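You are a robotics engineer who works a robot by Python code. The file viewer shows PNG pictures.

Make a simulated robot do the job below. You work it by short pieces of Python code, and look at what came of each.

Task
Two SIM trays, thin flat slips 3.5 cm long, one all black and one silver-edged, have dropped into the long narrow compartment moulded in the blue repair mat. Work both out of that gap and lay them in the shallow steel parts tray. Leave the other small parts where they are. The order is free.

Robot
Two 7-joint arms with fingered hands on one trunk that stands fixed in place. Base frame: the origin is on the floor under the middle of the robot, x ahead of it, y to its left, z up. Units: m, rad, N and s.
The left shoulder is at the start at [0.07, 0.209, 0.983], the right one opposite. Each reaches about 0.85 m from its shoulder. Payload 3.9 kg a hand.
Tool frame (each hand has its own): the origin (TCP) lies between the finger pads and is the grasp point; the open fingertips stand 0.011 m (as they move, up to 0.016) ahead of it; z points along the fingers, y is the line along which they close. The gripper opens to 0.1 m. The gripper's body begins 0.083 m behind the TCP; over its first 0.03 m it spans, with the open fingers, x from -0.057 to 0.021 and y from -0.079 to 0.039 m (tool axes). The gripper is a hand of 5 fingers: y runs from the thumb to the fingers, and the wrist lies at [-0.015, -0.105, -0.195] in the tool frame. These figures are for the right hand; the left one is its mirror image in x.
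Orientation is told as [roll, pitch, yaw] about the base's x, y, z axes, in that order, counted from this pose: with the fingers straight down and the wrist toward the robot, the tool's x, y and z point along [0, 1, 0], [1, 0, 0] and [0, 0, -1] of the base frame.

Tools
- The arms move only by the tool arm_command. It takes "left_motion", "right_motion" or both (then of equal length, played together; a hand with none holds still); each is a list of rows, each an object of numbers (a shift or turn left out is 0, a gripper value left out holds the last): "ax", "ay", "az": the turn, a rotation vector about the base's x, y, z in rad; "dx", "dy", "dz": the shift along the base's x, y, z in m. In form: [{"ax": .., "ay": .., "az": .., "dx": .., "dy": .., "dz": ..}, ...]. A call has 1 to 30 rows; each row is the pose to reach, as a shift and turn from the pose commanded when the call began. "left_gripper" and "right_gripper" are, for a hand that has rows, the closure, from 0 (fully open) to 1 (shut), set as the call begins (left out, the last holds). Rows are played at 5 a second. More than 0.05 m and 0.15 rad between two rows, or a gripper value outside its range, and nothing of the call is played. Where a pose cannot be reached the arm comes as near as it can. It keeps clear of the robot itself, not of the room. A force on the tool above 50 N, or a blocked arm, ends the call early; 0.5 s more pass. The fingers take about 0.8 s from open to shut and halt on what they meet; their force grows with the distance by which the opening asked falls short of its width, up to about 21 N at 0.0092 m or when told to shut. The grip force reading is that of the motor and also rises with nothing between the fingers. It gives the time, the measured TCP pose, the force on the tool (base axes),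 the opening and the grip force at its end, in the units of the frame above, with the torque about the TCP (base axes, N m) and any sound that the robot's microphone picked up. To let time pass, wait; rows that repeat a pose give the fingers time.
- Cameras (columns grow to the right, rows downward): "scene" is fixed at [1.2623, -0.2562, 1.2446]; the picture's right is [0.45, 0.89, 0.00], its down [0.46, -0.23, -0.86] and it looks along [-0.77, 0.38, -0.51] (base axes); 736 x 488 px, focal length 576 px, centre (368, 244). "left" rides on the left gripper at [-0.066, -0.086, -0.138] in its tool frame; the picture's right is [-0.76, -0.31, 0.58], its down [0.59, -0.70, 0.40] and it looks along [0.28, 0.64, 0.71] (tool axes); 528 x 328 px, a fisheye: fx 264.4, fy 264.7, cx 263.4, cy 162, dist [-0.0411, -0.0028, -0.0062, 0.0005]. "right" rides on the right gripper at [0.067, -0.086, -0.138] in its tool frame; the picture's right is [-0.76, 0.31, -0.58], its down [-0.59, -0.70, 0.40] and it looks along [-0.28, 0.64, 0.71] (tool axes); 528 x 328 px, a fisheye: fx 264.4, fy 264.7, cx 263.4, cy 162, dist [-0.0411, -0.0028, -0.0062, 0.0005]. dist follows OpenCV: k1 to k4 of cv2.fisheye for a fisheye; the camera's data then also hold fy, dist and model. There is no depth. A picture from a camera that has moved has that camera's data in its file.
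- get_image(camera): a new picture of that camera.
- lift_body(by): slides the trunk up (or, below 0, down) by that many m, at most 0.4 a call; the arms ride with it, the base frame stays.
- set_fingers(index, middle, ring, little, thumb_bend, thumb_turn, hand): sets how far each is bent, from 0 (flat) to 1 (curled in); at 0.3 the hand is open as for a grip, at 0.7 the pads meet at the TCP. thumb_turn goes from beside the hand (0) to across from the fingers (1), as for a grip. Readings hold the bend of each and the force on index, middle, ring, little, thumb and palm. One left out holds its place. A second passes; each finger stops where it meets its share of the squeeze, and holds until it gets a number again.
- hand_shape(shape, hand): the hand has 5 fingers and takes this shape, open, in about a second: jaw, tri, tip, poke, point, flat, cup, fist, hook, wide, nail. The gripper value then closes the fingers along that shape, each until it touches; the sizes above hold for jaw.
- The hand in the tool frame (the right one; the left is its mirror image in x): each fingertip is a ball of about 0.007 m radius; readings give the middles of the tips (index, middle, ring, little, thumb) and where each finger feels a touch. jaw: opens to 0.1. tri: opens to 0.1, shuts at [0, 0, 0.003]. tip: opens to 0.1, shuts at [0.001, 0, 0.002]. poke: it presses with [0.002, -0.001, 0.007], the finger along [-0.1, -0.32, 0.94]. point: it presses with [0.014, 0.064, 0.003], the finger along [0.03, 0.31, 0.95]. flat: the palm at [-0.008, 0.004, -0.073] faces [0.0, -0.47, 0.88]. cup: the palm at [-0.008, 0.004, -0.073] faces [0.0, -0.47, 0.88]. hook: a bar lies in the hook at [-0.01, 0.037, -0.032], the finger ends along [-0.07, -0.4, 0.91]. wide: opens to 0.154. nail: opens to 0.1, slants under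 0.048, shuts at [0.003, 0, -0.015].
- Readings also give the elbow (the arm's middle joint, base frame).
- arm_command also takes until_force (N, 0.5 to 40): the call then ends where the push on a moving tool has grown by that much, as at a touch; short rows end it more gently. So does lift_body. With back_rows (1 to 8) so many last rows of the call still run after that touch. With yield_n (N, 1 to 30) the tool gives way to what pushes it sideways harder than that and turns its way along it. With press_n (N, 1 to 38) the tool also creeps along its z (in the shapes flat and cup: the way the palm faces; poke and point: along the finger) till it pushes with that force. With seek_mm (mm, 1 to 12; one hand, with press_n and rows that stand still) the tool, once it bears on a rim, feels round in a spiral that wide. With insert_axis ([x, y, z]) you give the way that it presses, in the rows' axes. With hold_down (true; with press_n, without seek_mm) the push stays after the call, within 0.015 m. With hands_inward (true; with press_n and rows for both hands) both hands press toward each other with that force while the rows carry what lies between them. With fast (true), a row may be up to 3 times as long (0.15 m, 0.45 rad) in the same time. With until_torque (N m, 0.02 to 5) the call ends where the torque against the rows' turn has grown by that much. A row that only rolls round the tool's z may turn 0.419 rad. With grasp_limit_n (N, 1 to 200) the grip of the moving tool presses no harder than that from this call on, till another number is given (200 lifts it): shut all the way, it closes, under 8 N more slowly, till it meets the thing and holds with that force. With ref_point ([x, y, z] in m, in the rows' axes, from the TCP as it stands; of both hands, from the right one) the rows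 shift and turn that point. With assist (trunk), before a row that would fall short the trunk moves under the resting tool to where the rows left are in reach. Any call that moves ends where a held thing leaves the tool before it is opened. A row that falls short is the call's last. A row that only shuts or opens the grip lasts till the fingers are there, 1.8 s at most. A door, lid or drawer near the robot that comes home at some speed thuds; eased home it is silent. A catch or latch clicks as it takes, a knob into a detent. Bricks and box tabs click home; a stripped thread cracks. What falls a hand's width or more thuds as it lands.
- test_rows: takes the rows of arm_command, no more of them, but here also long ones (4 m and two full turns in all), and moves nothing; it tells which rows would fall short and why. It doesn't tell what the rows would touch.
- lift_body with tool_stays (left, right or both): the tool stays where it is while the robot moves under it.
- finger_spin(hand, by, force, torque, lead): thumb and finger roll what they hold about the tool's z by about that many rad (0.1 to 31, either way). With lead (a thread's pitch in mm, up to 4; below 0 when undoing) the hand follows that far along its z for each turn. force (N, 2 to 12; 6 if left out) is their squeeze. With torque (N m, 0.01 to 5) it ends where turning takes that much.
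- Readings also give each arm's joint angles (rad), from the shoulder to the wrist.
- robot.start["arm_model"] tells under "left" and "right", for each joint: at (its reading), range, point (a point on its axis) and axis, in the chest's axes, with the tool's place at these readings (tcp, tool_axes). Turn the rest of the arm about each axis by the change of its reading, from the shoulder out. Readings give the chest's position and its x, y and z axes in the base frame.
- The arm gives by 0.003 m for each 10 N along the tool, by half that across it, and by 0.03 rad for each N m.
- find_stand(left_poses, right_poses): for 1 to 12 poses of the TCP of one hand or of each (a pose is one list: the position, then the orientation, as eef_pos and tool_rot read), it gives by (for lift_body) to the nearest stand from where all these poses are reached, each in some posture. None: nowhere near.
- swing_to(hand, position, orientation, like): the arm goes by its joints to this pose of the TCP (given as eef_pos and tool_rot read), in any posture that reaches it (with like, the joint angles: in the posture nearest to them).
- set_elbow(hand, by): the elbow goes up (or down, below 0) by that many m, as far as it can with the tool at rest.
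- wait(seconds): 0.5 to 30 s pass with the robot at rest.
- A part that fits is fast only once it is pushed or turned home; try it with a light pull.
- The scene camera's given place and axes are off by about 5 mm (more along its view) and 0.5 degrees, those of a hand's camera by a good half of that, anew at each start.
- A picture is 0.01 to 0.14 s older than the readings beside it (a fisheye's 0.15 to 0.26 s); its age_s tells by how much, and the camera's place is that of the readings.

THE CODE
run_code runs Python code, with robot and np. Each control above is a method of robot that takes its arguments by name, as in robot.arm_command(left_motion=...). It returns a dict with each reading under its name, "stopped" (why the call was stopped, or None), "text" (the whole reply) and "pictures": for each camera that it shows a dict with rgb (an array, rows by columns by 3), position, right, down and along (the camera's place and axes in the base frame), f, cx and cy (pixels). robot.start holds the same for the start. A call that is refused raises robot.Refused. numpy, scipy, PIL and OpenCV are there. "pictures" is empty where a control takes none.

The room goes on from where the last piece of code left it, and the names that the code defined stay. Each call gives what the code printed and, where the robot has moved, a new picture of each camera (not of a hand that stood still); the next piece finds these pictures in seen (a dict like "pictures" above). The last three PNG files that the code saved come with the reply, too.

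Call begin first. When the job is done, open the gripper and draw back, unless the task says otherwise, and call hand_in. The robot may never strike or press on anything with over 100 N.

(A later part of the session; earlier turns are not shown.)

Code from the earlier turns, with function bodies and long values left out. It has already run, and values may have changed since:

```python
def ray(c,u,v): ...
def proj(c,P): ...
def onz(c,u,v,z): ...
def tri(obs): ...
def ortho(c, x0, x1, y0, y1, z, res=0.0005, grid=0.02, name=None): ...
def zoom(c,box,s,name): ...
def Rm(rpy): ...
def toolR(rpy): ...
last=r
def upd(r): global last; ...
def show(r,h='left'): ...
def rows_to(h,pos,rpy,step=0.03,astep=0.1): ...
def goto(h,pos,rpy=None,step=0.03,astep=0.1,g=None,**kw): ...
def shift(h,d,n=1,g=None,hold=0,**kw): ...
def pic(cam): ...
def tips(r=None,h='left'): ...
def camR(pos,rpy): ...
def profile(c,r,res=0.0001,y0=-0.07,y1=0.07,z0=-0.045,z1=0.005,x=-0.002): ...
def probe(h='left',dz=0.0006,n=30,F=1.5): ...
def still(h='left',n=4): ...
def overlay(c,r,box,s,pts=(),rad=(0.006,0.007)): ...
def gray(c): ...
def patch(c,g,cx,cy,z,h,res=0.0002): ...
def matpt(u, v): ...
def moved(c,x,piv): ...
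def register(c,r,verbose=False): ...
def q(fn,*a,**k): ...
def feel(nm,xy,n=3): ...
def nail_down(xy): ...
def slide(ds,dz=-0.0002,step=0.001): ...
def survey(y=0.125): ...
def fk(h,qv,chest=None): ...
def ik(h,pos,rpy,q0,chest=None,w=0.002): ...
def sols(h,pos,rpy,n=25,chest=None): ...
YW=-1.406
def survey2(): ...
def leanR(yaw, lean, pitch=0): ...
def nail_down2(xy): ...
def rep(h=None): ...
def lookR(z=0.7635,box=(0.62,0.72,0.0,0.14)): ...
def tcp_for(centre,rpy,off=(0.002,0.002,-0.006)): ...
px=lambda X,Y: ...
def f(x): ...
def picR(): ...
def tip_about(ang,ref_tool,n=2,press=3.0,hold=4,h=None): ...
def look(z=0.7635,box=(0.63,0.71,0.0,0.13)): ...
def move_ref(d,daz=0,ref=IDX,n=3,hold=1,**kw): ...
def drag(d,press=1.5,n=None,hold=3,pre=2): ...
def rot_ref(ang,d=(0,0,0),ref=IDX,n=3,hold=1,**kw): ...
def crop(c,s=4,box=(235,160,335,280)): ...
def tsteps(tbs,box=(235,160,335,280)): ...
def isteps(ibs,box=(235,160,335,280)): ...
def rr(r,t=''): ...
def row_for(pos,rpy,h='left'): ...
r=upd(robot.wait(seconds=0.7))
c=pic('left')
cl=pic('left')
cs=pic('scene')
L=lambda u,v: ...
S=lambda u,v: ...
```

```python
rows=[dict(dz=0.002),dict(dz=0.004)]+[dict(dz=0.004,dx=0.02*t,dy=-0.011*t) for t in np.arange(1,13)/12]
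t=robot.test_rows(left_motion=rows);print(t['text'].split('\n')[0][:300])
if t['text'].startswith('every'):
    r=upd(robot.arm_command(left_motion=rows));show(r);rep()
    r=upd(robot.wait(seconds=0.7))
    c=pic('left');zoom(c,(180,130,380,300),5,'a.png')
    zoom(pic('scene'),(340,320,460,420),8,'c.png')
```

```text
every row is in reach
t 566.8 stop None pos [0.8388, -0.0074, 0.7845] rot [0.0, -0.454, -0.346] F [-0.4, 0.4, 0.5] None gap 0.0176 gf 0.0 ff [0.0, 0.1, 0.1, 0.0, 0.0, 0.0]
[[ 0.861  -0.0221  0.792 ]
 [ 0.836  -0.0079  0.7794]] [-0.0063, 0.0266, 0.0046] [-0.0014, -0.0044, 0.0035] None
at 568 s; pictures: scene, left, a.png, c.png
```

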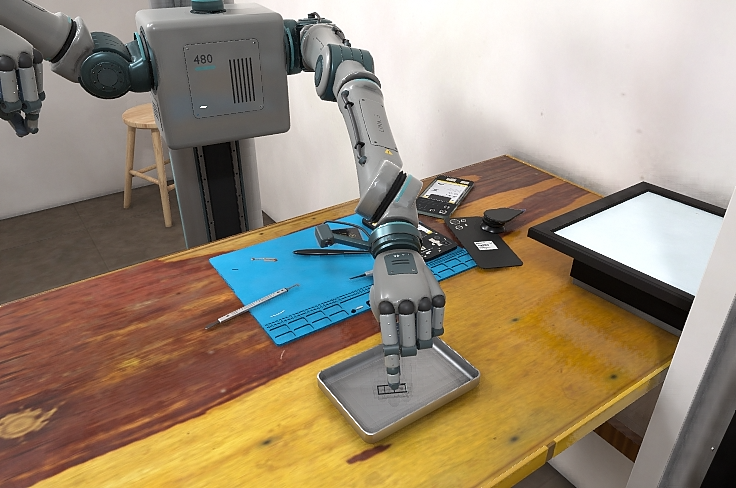

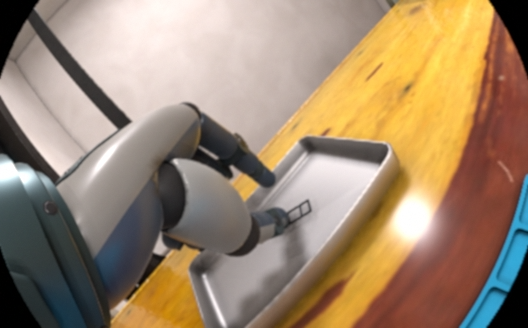

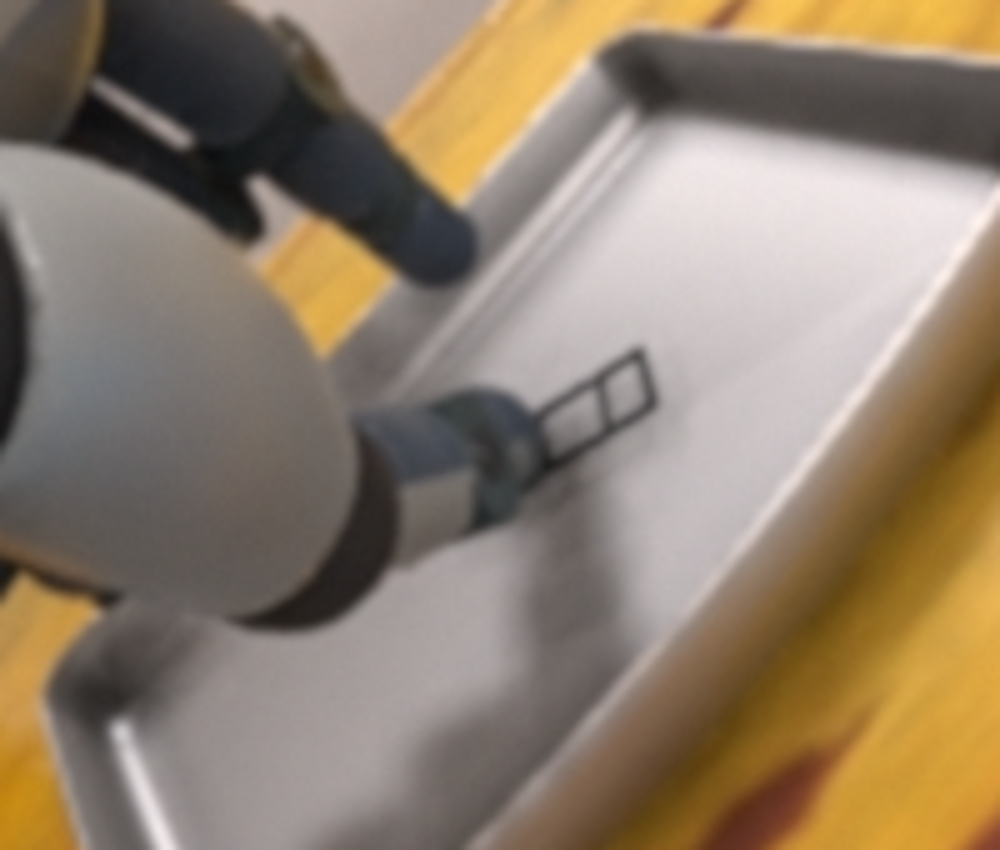

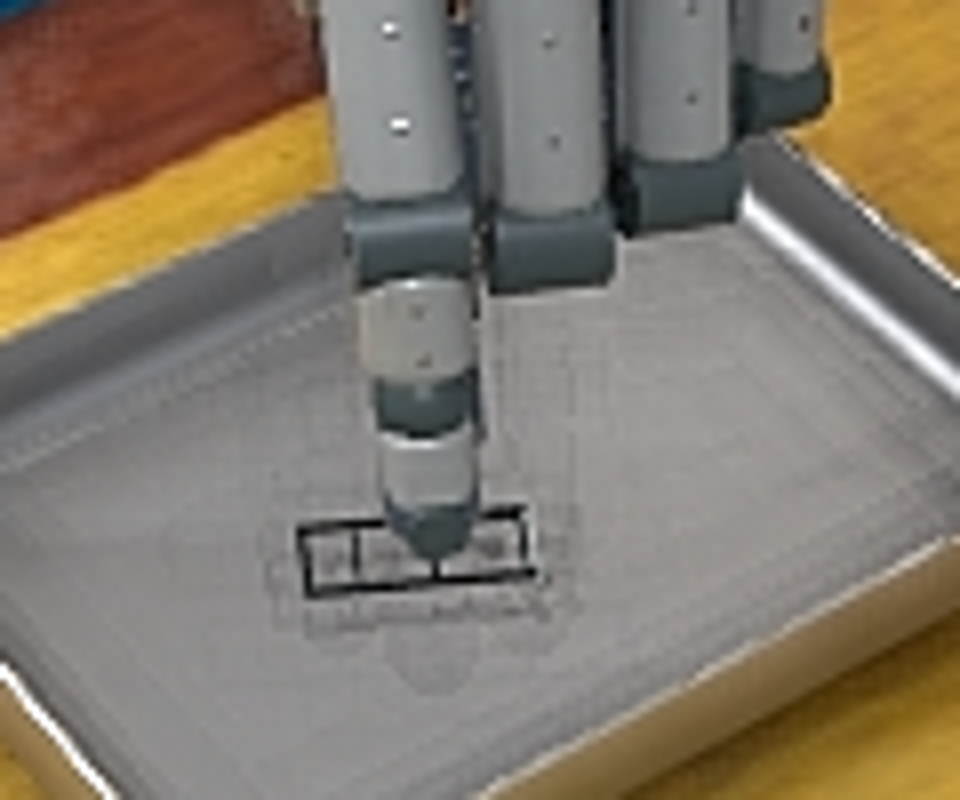

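```python
goto('left',[0.825,-0.003,0.825],[0,-0.45,-0.35],step=0.008)
goto('left',[0.75,0.04,0.845],[0,-0.3,-0.5],step=0.015,astep=0.06)
goto('left',[0.68,0.06,0.85],[0,0,-1.0],step=0.015,astep=0.06)
r=upd(robot.hand_shape(shape='poke',hand='left'))
goto('left',[0.672,0.09,0.825],[0,0,YW],step=0.015,astep=0.06);rep()
q(robot.wait,seconds=0.5)
c=pic('left');ortho(c,0.63,0.71,0.0,0.15,0.7635,res=0.000125,grid=0.01,name='b.png')
zoom(pic('scene'),(310,250,490,450),5,'c.png')
```

```text
t 569.2 stop None pos [0.8257, -0.0032, 0.8247] rot [0.002, -0.451, -0.353] F [-0.4, -0.2, -0.1] None gap 0.0176 gf 0.0 ff [0.1, 0.0, 0.0, 0.0, 0.0, 0.0]
t 570.9 stop None pos [0.7497, 0.0411, 0.8462] rot [0.005, -0.298, -0.501] F [-0.4, -0.3, 0.4] None gap 0.0176 gf 0.1 ff [0.0, 0.0, 0.0, 0.1, 0.1, 0.0]
t 573.2 stop None pos [0.6798, 0.06, 0.85] rot [-0.005, 0.001, -1.002] F [-0.6, 1.0, 0.8] None gap 0.0176 gf 0.0 ff [0.0, 0.0, 0.1, 0.0, 0.0, 0.1]
t 576.6 stop None pos [0.6717, 0.0907, 0.8249] rot [0.002, -0.004, -1.405] F [-0.5, -0.4, 0.2] None gap 0.0 gf 0.1 ff [0.0, 0.1, 0.1, 0.1, 0.1, 0.0]
[[0.6692 0.0882 0.8251]
 [0.6637 0.0932 0.8639]] [-0.0029, 0.002, -0.0002] [-0.0074, -0.0036, -0.039] None
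at 577 s; pictures: scene, left, b.png, c.png
```

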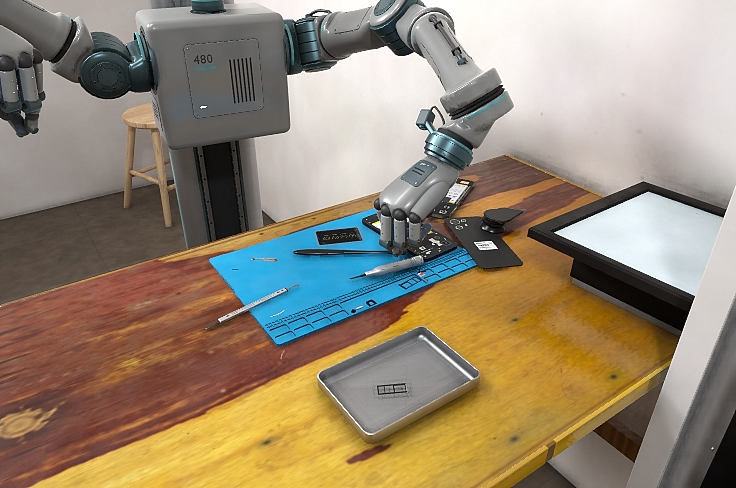

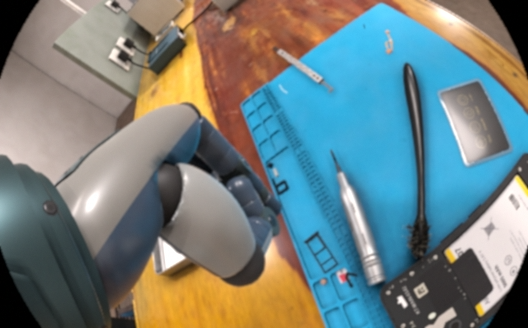

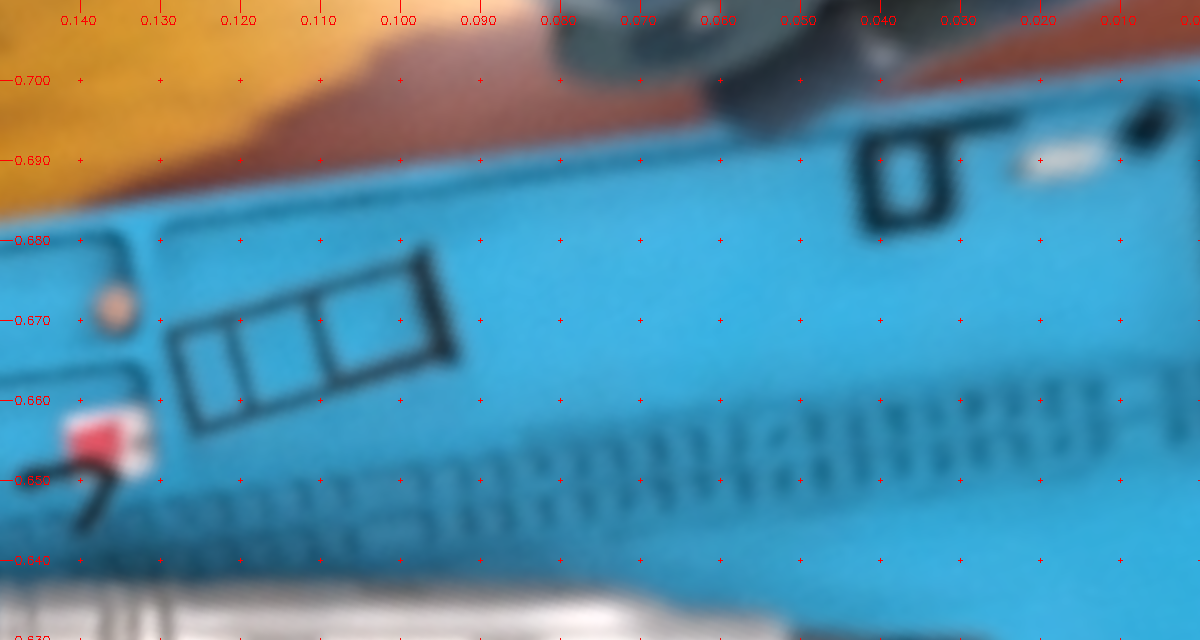

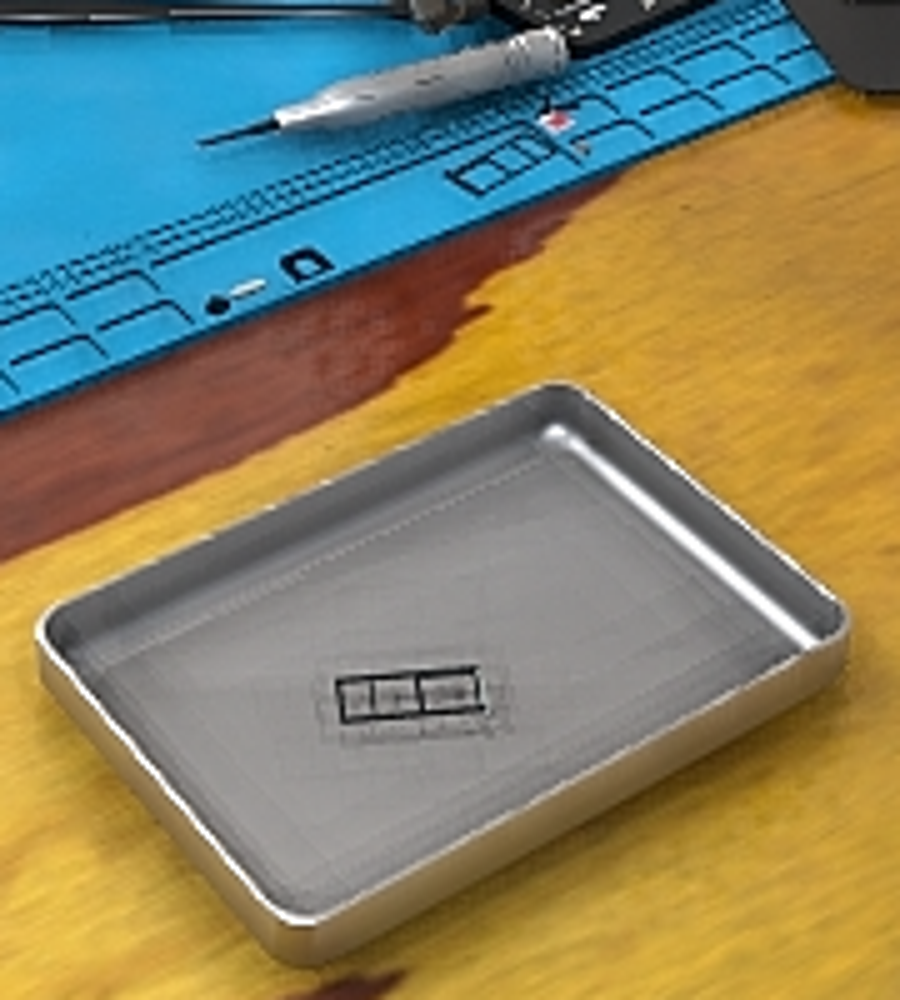

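```python
r=nail_down2((0.669,0.103))
c=pic('left');ortho(c,0.63,0.71,0.02,0.15,0.7635,res=0.000125,grid=0.01,name='b.png')
zoom(pic('scene'),(350,240,460,320),9,'c.png')
```

```text
t 583.2 stop stopped in row 15 (left hand): the force on the tool changed by as much as was asked; the commanded pose now lies on the row's line, as far along as the tool got pos [0.6719, 0.1089, 0.7701] rot [-0.005, 0.001, -1.406] F [0.2, 0.1, -0.4] None gap 0.0 gf 0.0 ff [0.4, 0.0, 0.0, 0.0, 0.0, 0.0]
[[0.6694 0.1065 0.7703]
 [0.6642 0.1112 0.8091]] [-0.0029, 0.002, -0.0002] [-0.0074, -0.0036, -0.039] [[-0.0053, 0.0047, 0.0084], None, None, None, None]
 touch base [0.6674 0.1034 0.7617]
at 583 s; pictures: scene, left, b.png, c.png
```

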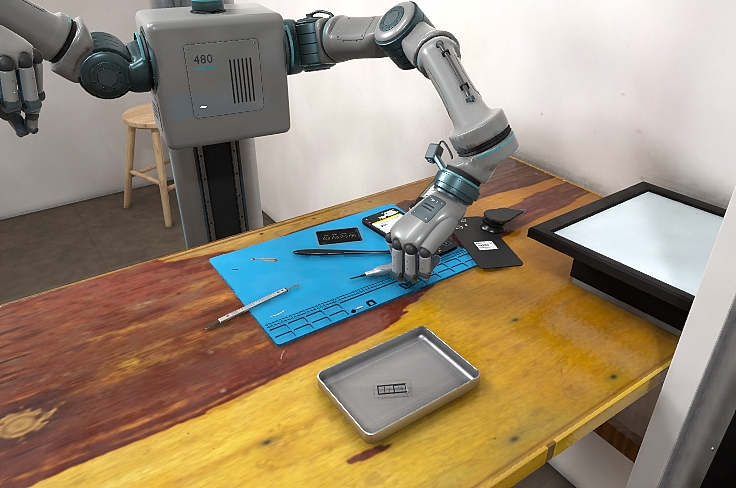

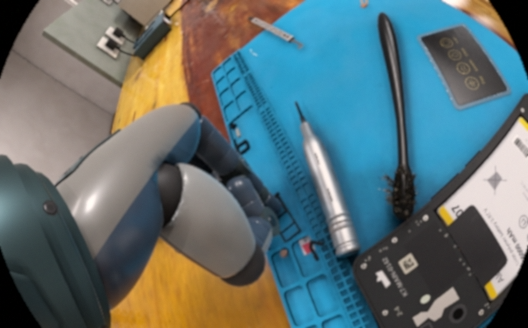

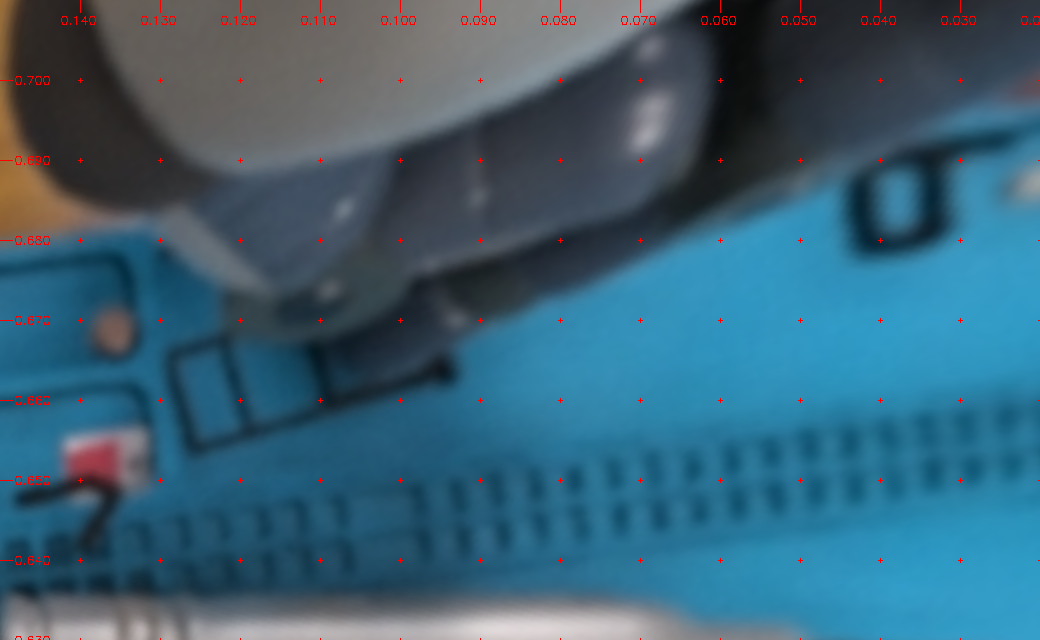

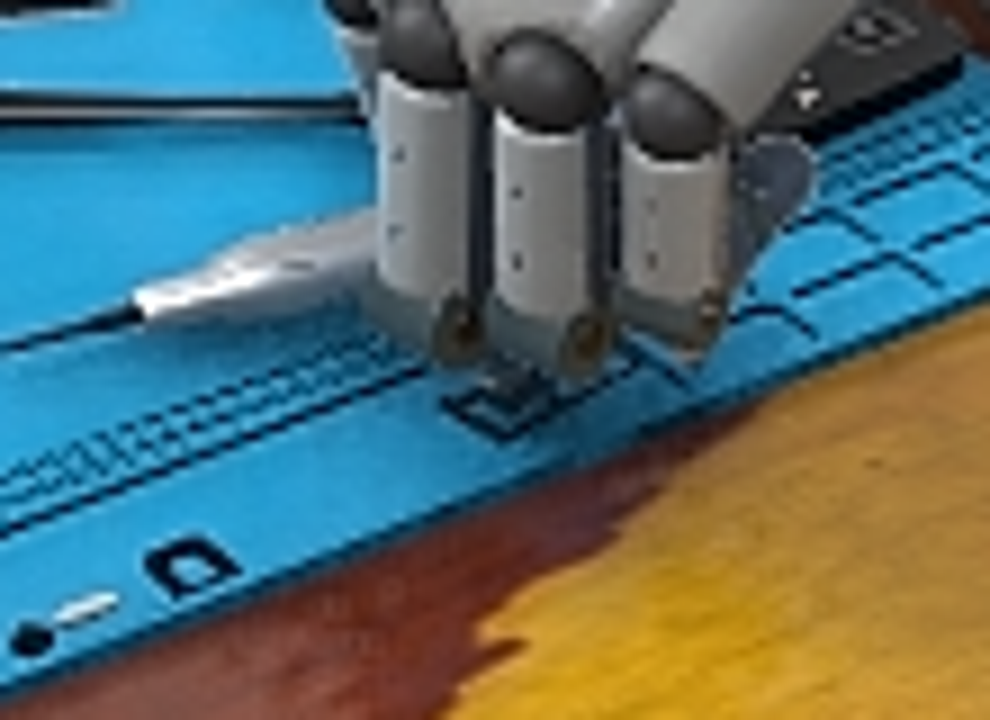

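```python
r=slide([np.array([0.003,-0.025,0])[:2]])
c=pic('left');ortho(c,0.63,0.71,0.02,0.15,0.7635,res=0.000125,grid=0.01,name='b.png')
zoom(pic('scene'),(340,250,450,330),9,'c.png')
```

```text
Traceback (most recent call last):
  File "code93", line 1, in <module>
    r=slide([np.array([0.003,-0.025,0])[:2]])
  File "code27", line 12, in slide
    p_=p0+d*t;rows.append(dict(dx=p_[0],dy=p_[1],dz=dz))
       ~~^~~~
ValueError: operands could not be broadcast together with shapes (3,) (2,)
at 583 s; pictures: none, as the robot has not moved
```

```python
r=slide([np.array([0.003,-0.025,0])])
c=pic('left');ortho(c,0.63,0.71,0.02,0.15,0.7635,res=0.000125,grid=0.01,name='b.png')
zoom(pic('scene'),(340,250,450,330),9,'c.png')
```

```text
t 588.6 stop None pos [0.6727, 0.0824, 0.7696] rot [-0.005, 0.001, -1.406] F [0.5, -0.3, 0.3] None gap 0.0 gf 0.0 ff [0.6, 0.0, 0.0, 0.0, 0.1, 0.0]
[[-0.005, 0.0056, 0.0077], None, None, None, None]
at 589 s; pictures: scene, left, b.png, c.png
```

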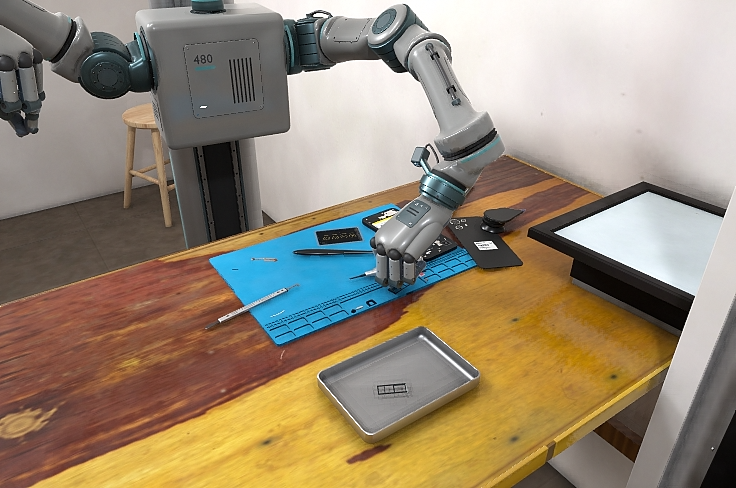

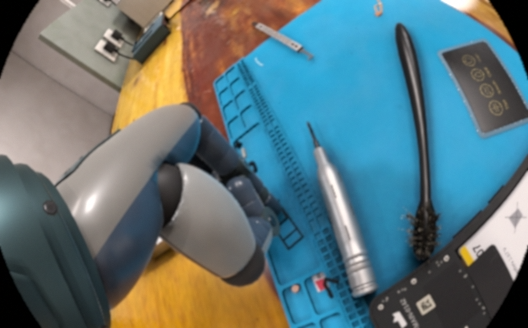

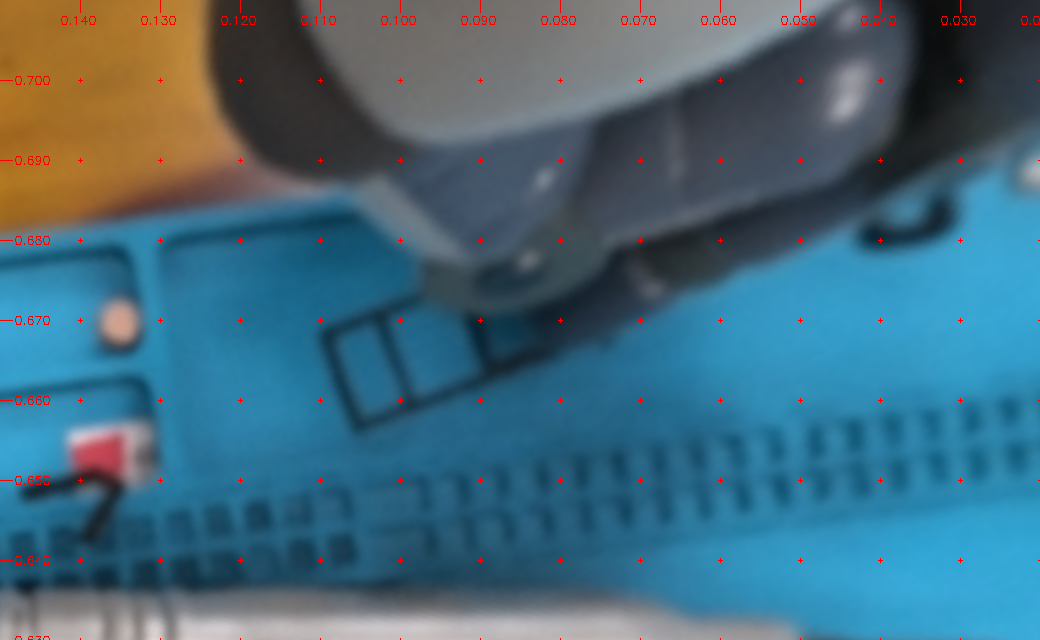

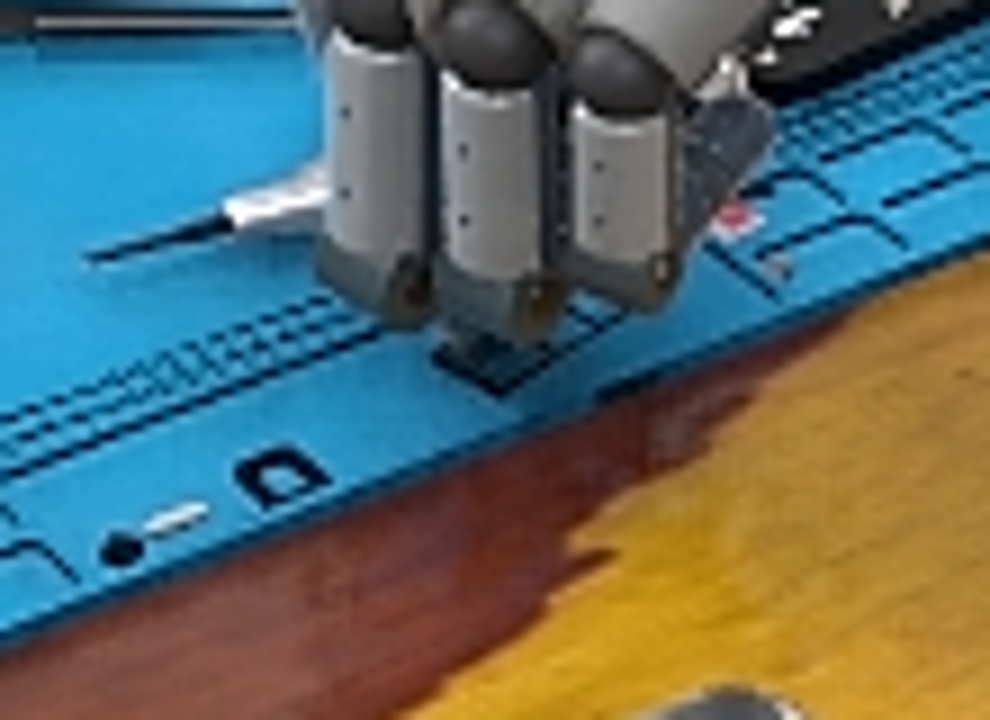

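```python
r=slide([np.array([-0.0015,-0.019,0]),np.array([0.0005,0.002,0])])
c=survey2()
```

```text
t 593.6 stop None pos [0.6734, 0.0654, 0.7701] rot [-0.003, 0.001, -1.406] F [0.1, -0.2, -0.1] None gap 0.0 gf 0.2 ff [0.1, 0.1, 0.1, 0.0, 0.1, 0.0]
None
at 596 s; pictures: scene, left, b.png, c.png
```

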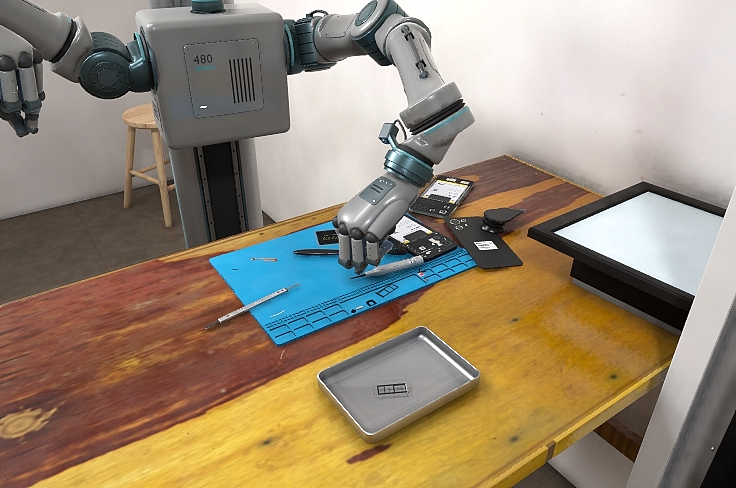

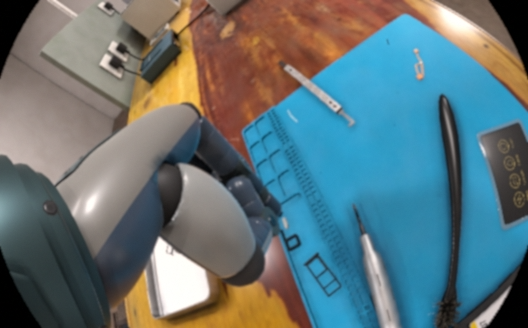

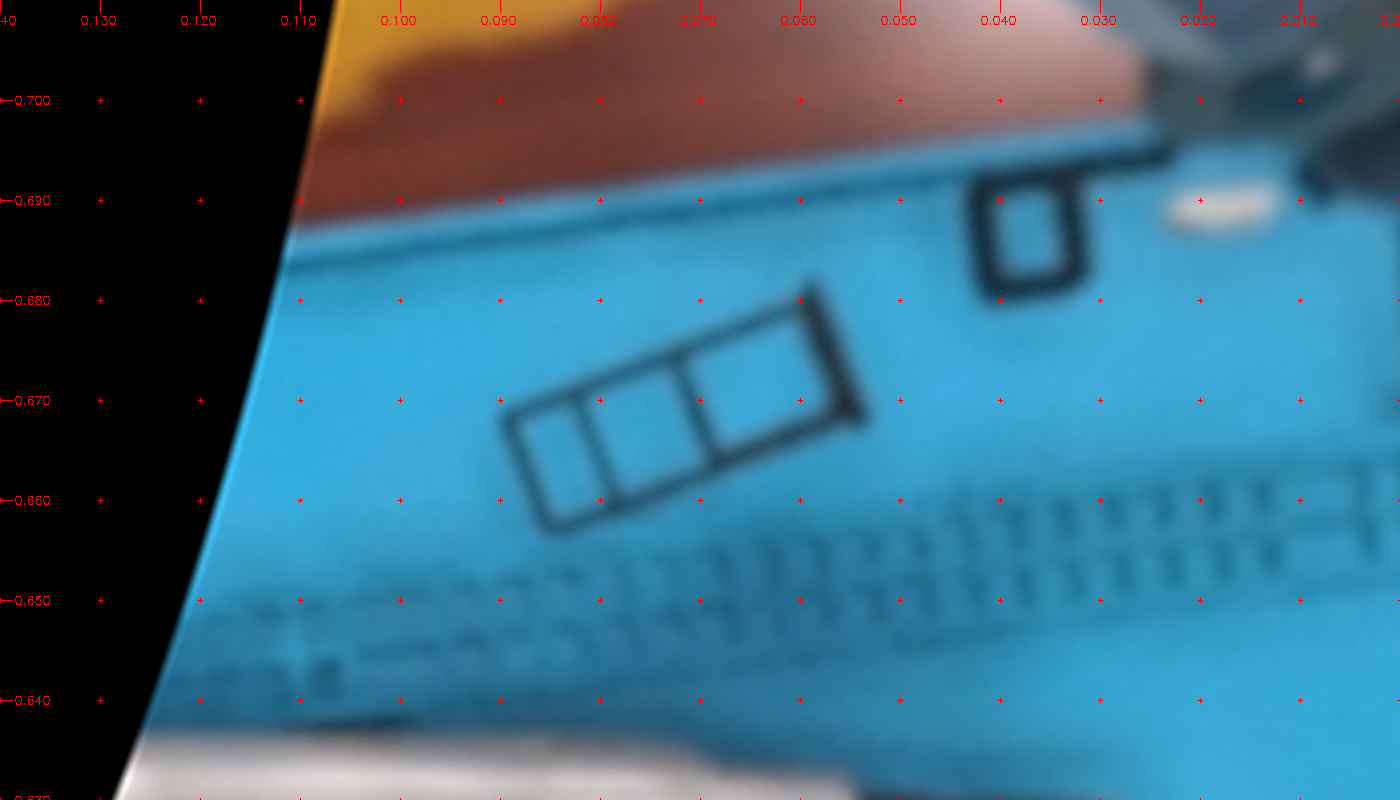

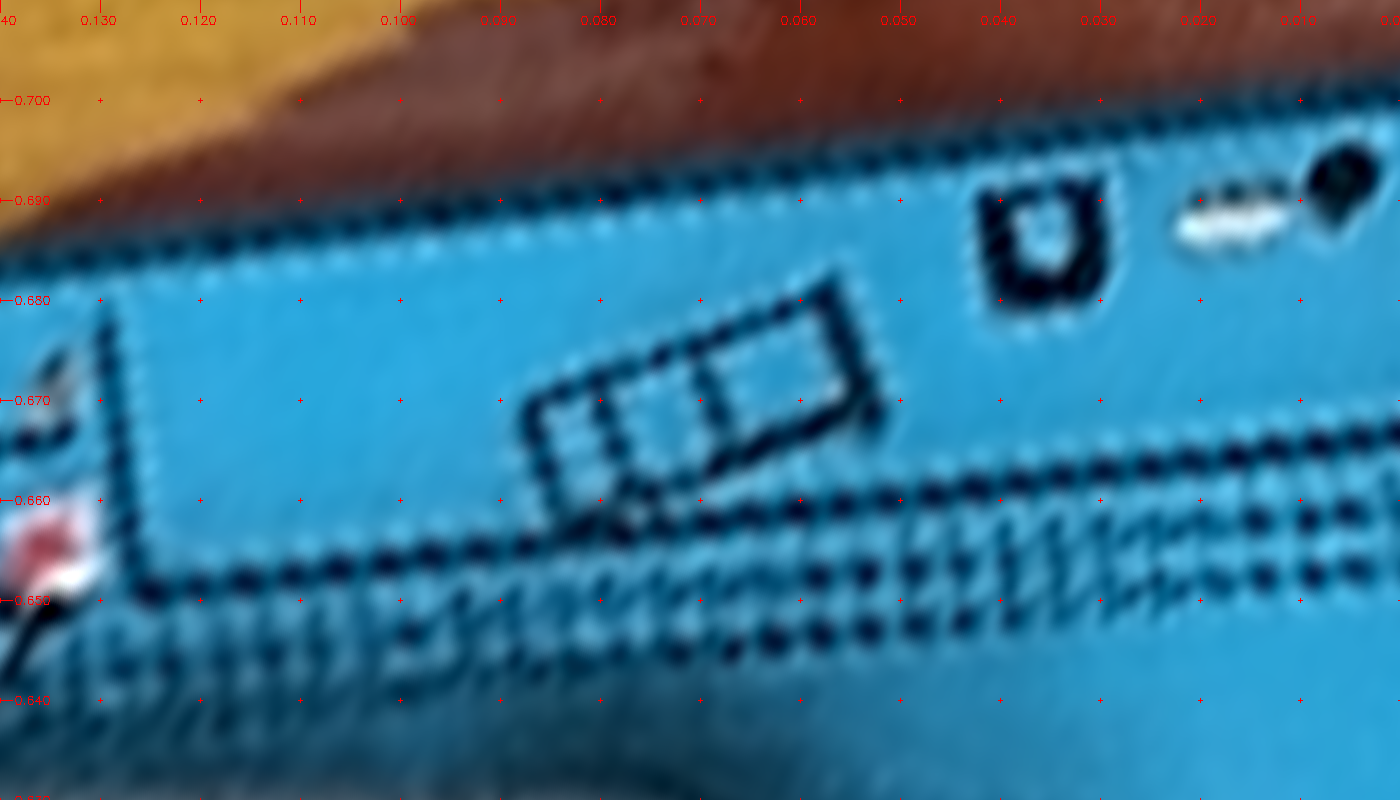

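```python
r=nail_down2((0.668,0.0745))
r=slide([np.array([0.0075,0.0015,0]),np.array([-0.001,0,0])])
c=survey2()
```

```text
t 602.2 stop stopped in row 14 (left hand): the force on the tool changed by as much as was asked; the commanded pose now lies on the row's line, as far along as the tool got pos [0.6708, 0.0797, 0.7698] rot [0.003, -0.001, -1.405] F [0.5, -0.1, 0.5] None gap 0.0 gf 0.1 ff [0.3, 0.0, 0.0, 0.0, 0.0, 0.0]
[[0.6684 0.0771 0.7699]
 [0.6628 0.082  0.8088]] [-0.0028, 0.0022, -0.0001] [-0.0074, -0.0036, -0.039] [[0.0018, 0.0047, 0.0063], None, None, None, None]
 touch base [0.6734 0.0754 0.7635]
t 604.5 stop None pos [0.6782, 0.082, 0.7728] rot [0.005, -0.003, -1.405] F [1.0, 1.0, 3.1] None gap 0.0 gf 0.0 ff [2.7, 0.1, 0.0, 0.0, 0.0, 0.1]
[[-0.005, 0.0062, 0.0077], None, None, None, None]
at 607 s; pictures: scene, b.png, c.png
```

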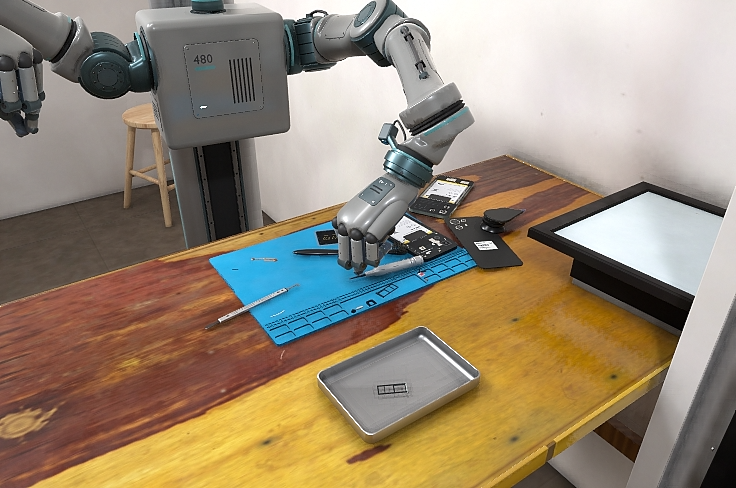

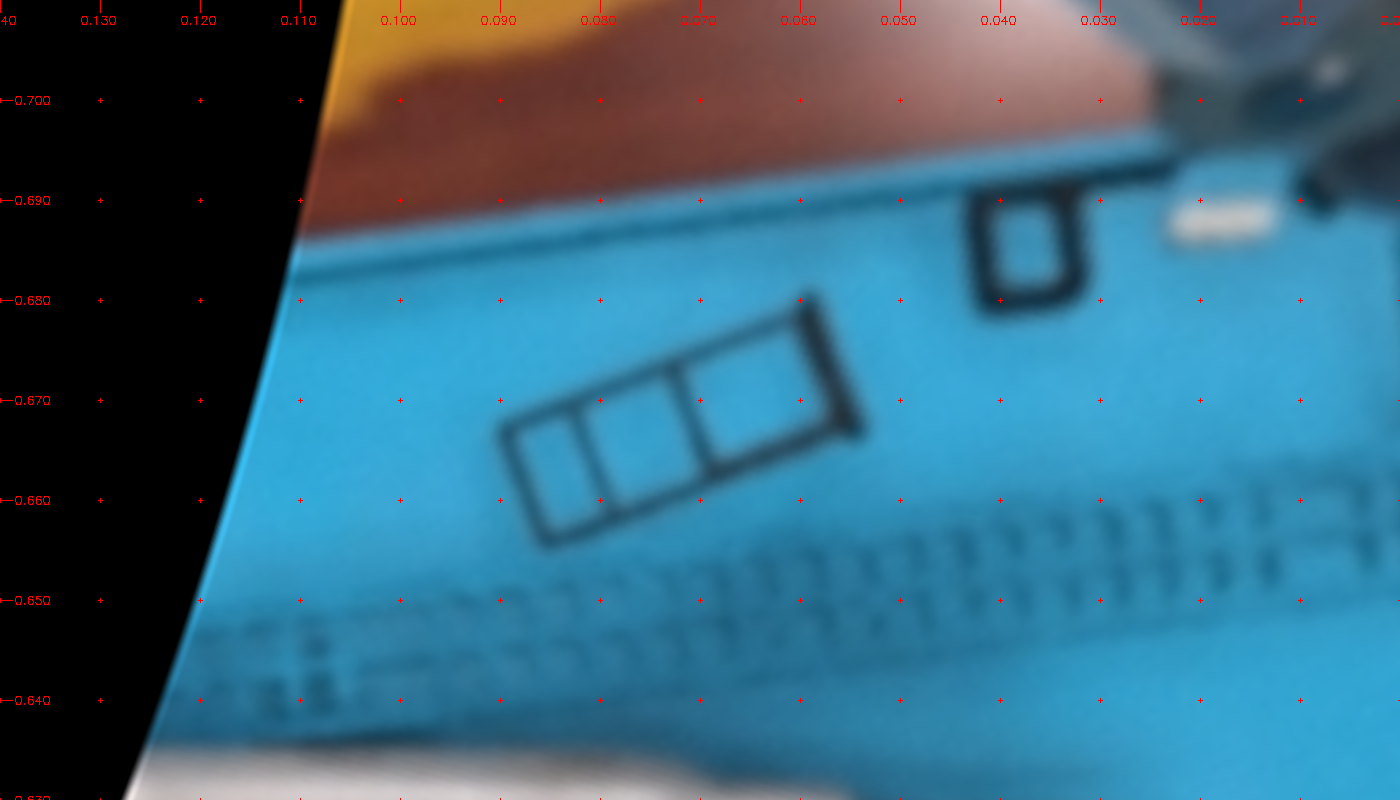

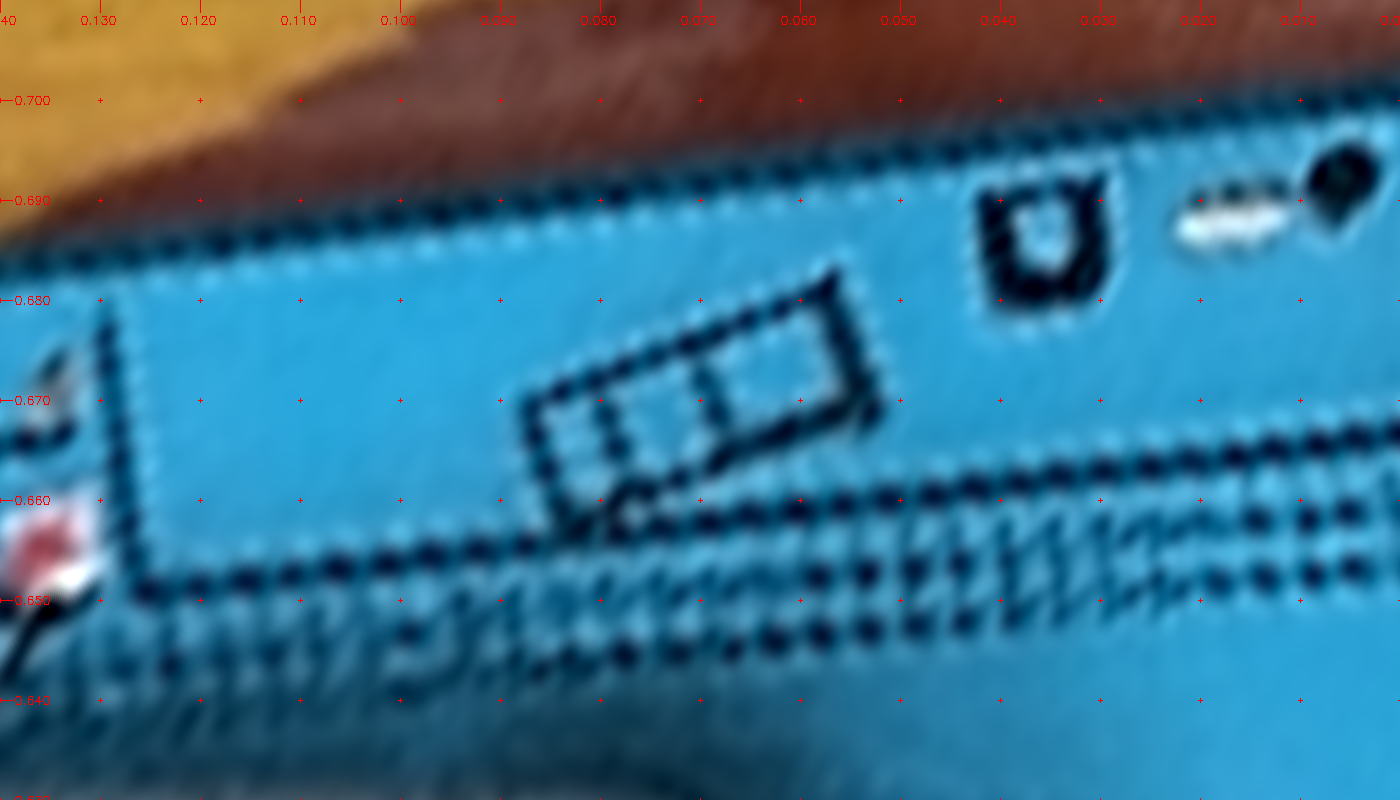

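```python
for yw in [0,-0.3,-0.5]:
    rows=[row_for([0.665,0.075,0.82],[0,0,-0.8]),row_for([0.662,0.0785,0.81],[0,0,yw]),row_for([0.662,0.0785,0.77],[0,0,yw]),row_for([0.675,0.08,0.77],[0,0,yw])]
    t=robot.test_rows(left_motion=rows);print(yw,t['text'][:500])
rows=[row_for([0.675,0.07,0.81],[0,0,-1.62]),row_for([0.675,0.07,0.77],[0,0,-1.62]),row_for([0.675,0.055,0.77],[0,0,-1.62])]
t=robot.test_rows(left_motion=rows);print(t['text'][:500])
```

```text
0 every row is in reach
left fingertips at the last pose, as now bent (base frame): [[0.677, 0.078, 0.769], [0.664, 0.09, 0.799], [0.659, 0.104, 0.81], [0.659, 0.116, 0.818], [0.672, 0.074, 0.808]]
-0.3 every row is in reach
left fingertips at the last pose, as now bent (base frame): [[0.676, 0.078, 0.769], [0.667, 0.093, 0.799], [0.666, 0.108, 0.81], [0.67, 0.119, 0.818], [0.67, 0.075, 0.808]]
-0.5 every row is in reach
left fingertips at the last pose, as now bent (base frame): [[0.675, 0.078, 0.769], [0.669, 0.094, 0.799], [0.672, 0.109, 0.81], [0.678, 0.119, 0.818], [0.669, 0.076, 0.808]]
every row is in reach
left fingertips at the last pose, as now bent (base frame): [[0.672, 0.054, 0.769], [0.684, 0.067, 0.799], [0.699, 0.071, 0.81], [0.71, 0.07, 0.818], [0.668, 0.059, 0.808]]
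at 607 s; pictures: scene
```

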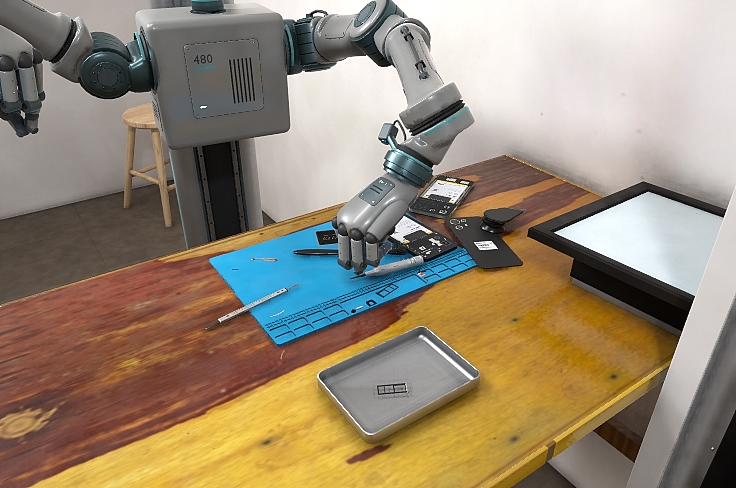

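```python
goto('left',[0.665,0.075,0.82],[0,0,-0.8],step=0.015,astep=0.08)
goto('left',[0.662,0.0785,0.81],[0,0,0],step=0.015,astep=0.08)
goto('left',[0.662,0.0785,0.777],[0,0,0],step=0.006);still('left',3);rep()
print(last['left_joint angles'])
c=pic('left');ortho(c,0.63,0.71,0.02,0.13,0.7635,res=0.000125,grid=0.01,name='b.png')
zoom(pic('scene'),(340,250,450,330),9,'c.png')
```

```text
t 609.1 stop None pos [0.6644, 0.0754, 0.8196] rot [-0.001, 0.002, -0.81] F [-0.3, -0.5, 0.6] None gap 0.0 gf 0.0 ff [0.0, 0.0, 0.1, 0.0, 0.0, 0.0]
t 612.5 stop None pos [0.6627, 0.0787, 0.8097] rot [0.002, 0.0, 0.004] F [-0.4, 0.2, -0.2] None gap 0.0 gf 0.0 ff [0.0, 0.0, 0.0, 0.0, 0.0, 0.1]
t 614.0 stop None pos [0.6613, 0.0789, 0.7774] rot [0.002, 0.0, 0.004] F [-0.1, 0.0, 0.2] None gap 0.0 gf 0.1 ff [0.0, 0.0, 0.1, 0.0, 0.1, 0.0]
t 614.7 stop None pos [0.6612, 0.0787, 0.7775] rot [0.002, 0.0, 0.004] F [0.6, -0.1, 0.5] [0.31, 0.09, 0.06] gap 0.0 gf 0.0 ff [0.1, 0.0, 0.1, 0.1, 0.1, 0.0]
[[0.6634 0.0759 0.7776]
 [0.6576 0.0712 0.8165]] [-0.0028, 0.0022, -0.0001] [-0.0074, -0.0036, -0.039] None
[2.395, -0.185, 0.147, 1.496, -0.36, -0.318, 0.714]
at 615 s; pictures: scene, left, b.png, c.png
```

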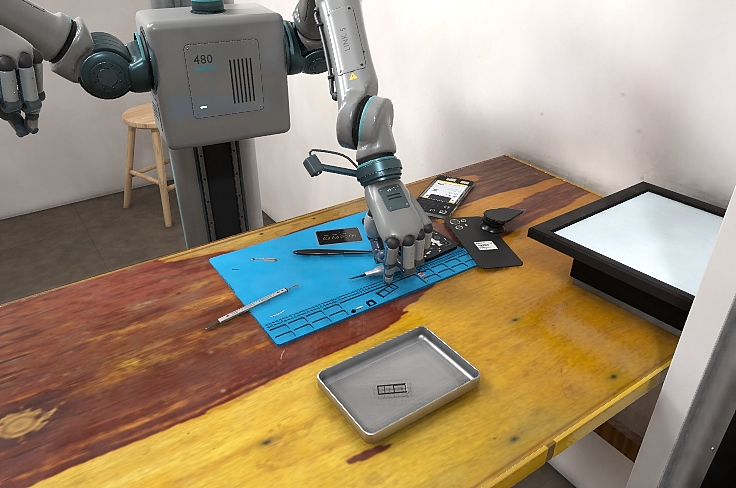

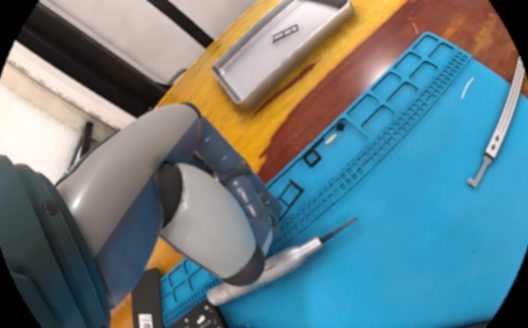

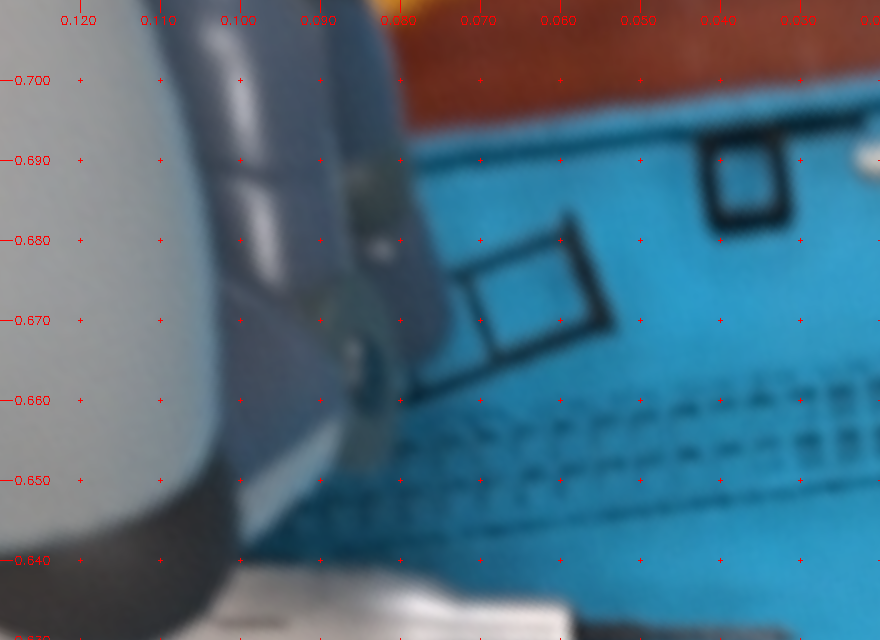

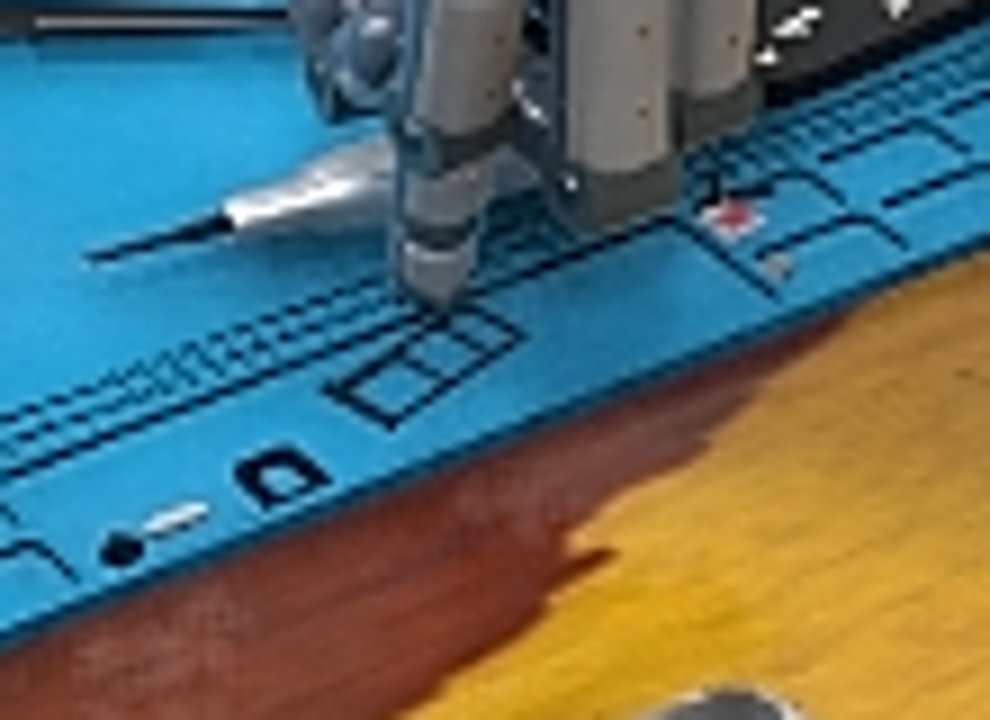

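```python
q(shift,'left',[0.0015,0.0005,-0.002],n=2,hold=1)
r=probe(dz=0.0005,n=20,F=1.5);rep()
r=slide([np.array([0.008,0.002,0])],dz=0);rep()
c=pic('left');ortho(c,0.63,0.71,0.02,0.13,0.7635,res=0.000125,grid=0.01,name='b.png')
zoom(pic('scene'),(340,250,450,330),9,'c.png')
```

```text
t 618.7 stop stopped in row 13 (left hand): the force on the tool changed by as much as was asked; the commanded pose now lies on the row's line, as far along as the tool got pos [0.6634, 0.0789, 0.7702] rot [0.002, 0.0, 0.004] F [-0.1, 0.5, 0.7] None gap 0.0 gf 0.1 ff [0.2, 0.0, 0.0, 0.0, 0.0, 0.0]
[[0.6656 0.0761 0.7703]
 [0.6598 0.0714 0.8092]] [-0.0028, 0.0022, -0.0001] [-0.0074, -0.0036, -0.039] [[0.0022, 0.0042, 0.0069], None, None, None, None]
 touch base [0.6676 0.0811 0.7633]
t 620.6 stop None pos [0.6701, 0.0824, 0.77] rot [0.002, 0.0, 0.004] F [0.4, -0.8, 0.0] None gap 0.0 gf 0.1 ff [0.3, 0.0, 0.0, 0.0, 0.0, 0.1]
None
[[0.6723 0.0796 0.7701]
 [0.6665 0.0749 0.809 ]] [-0.0028, 0.0022, -0.0001] [-0.0074, -0.0036, -0.039] None
at 621 s; pictures: scene, left, b.png, c.png
```

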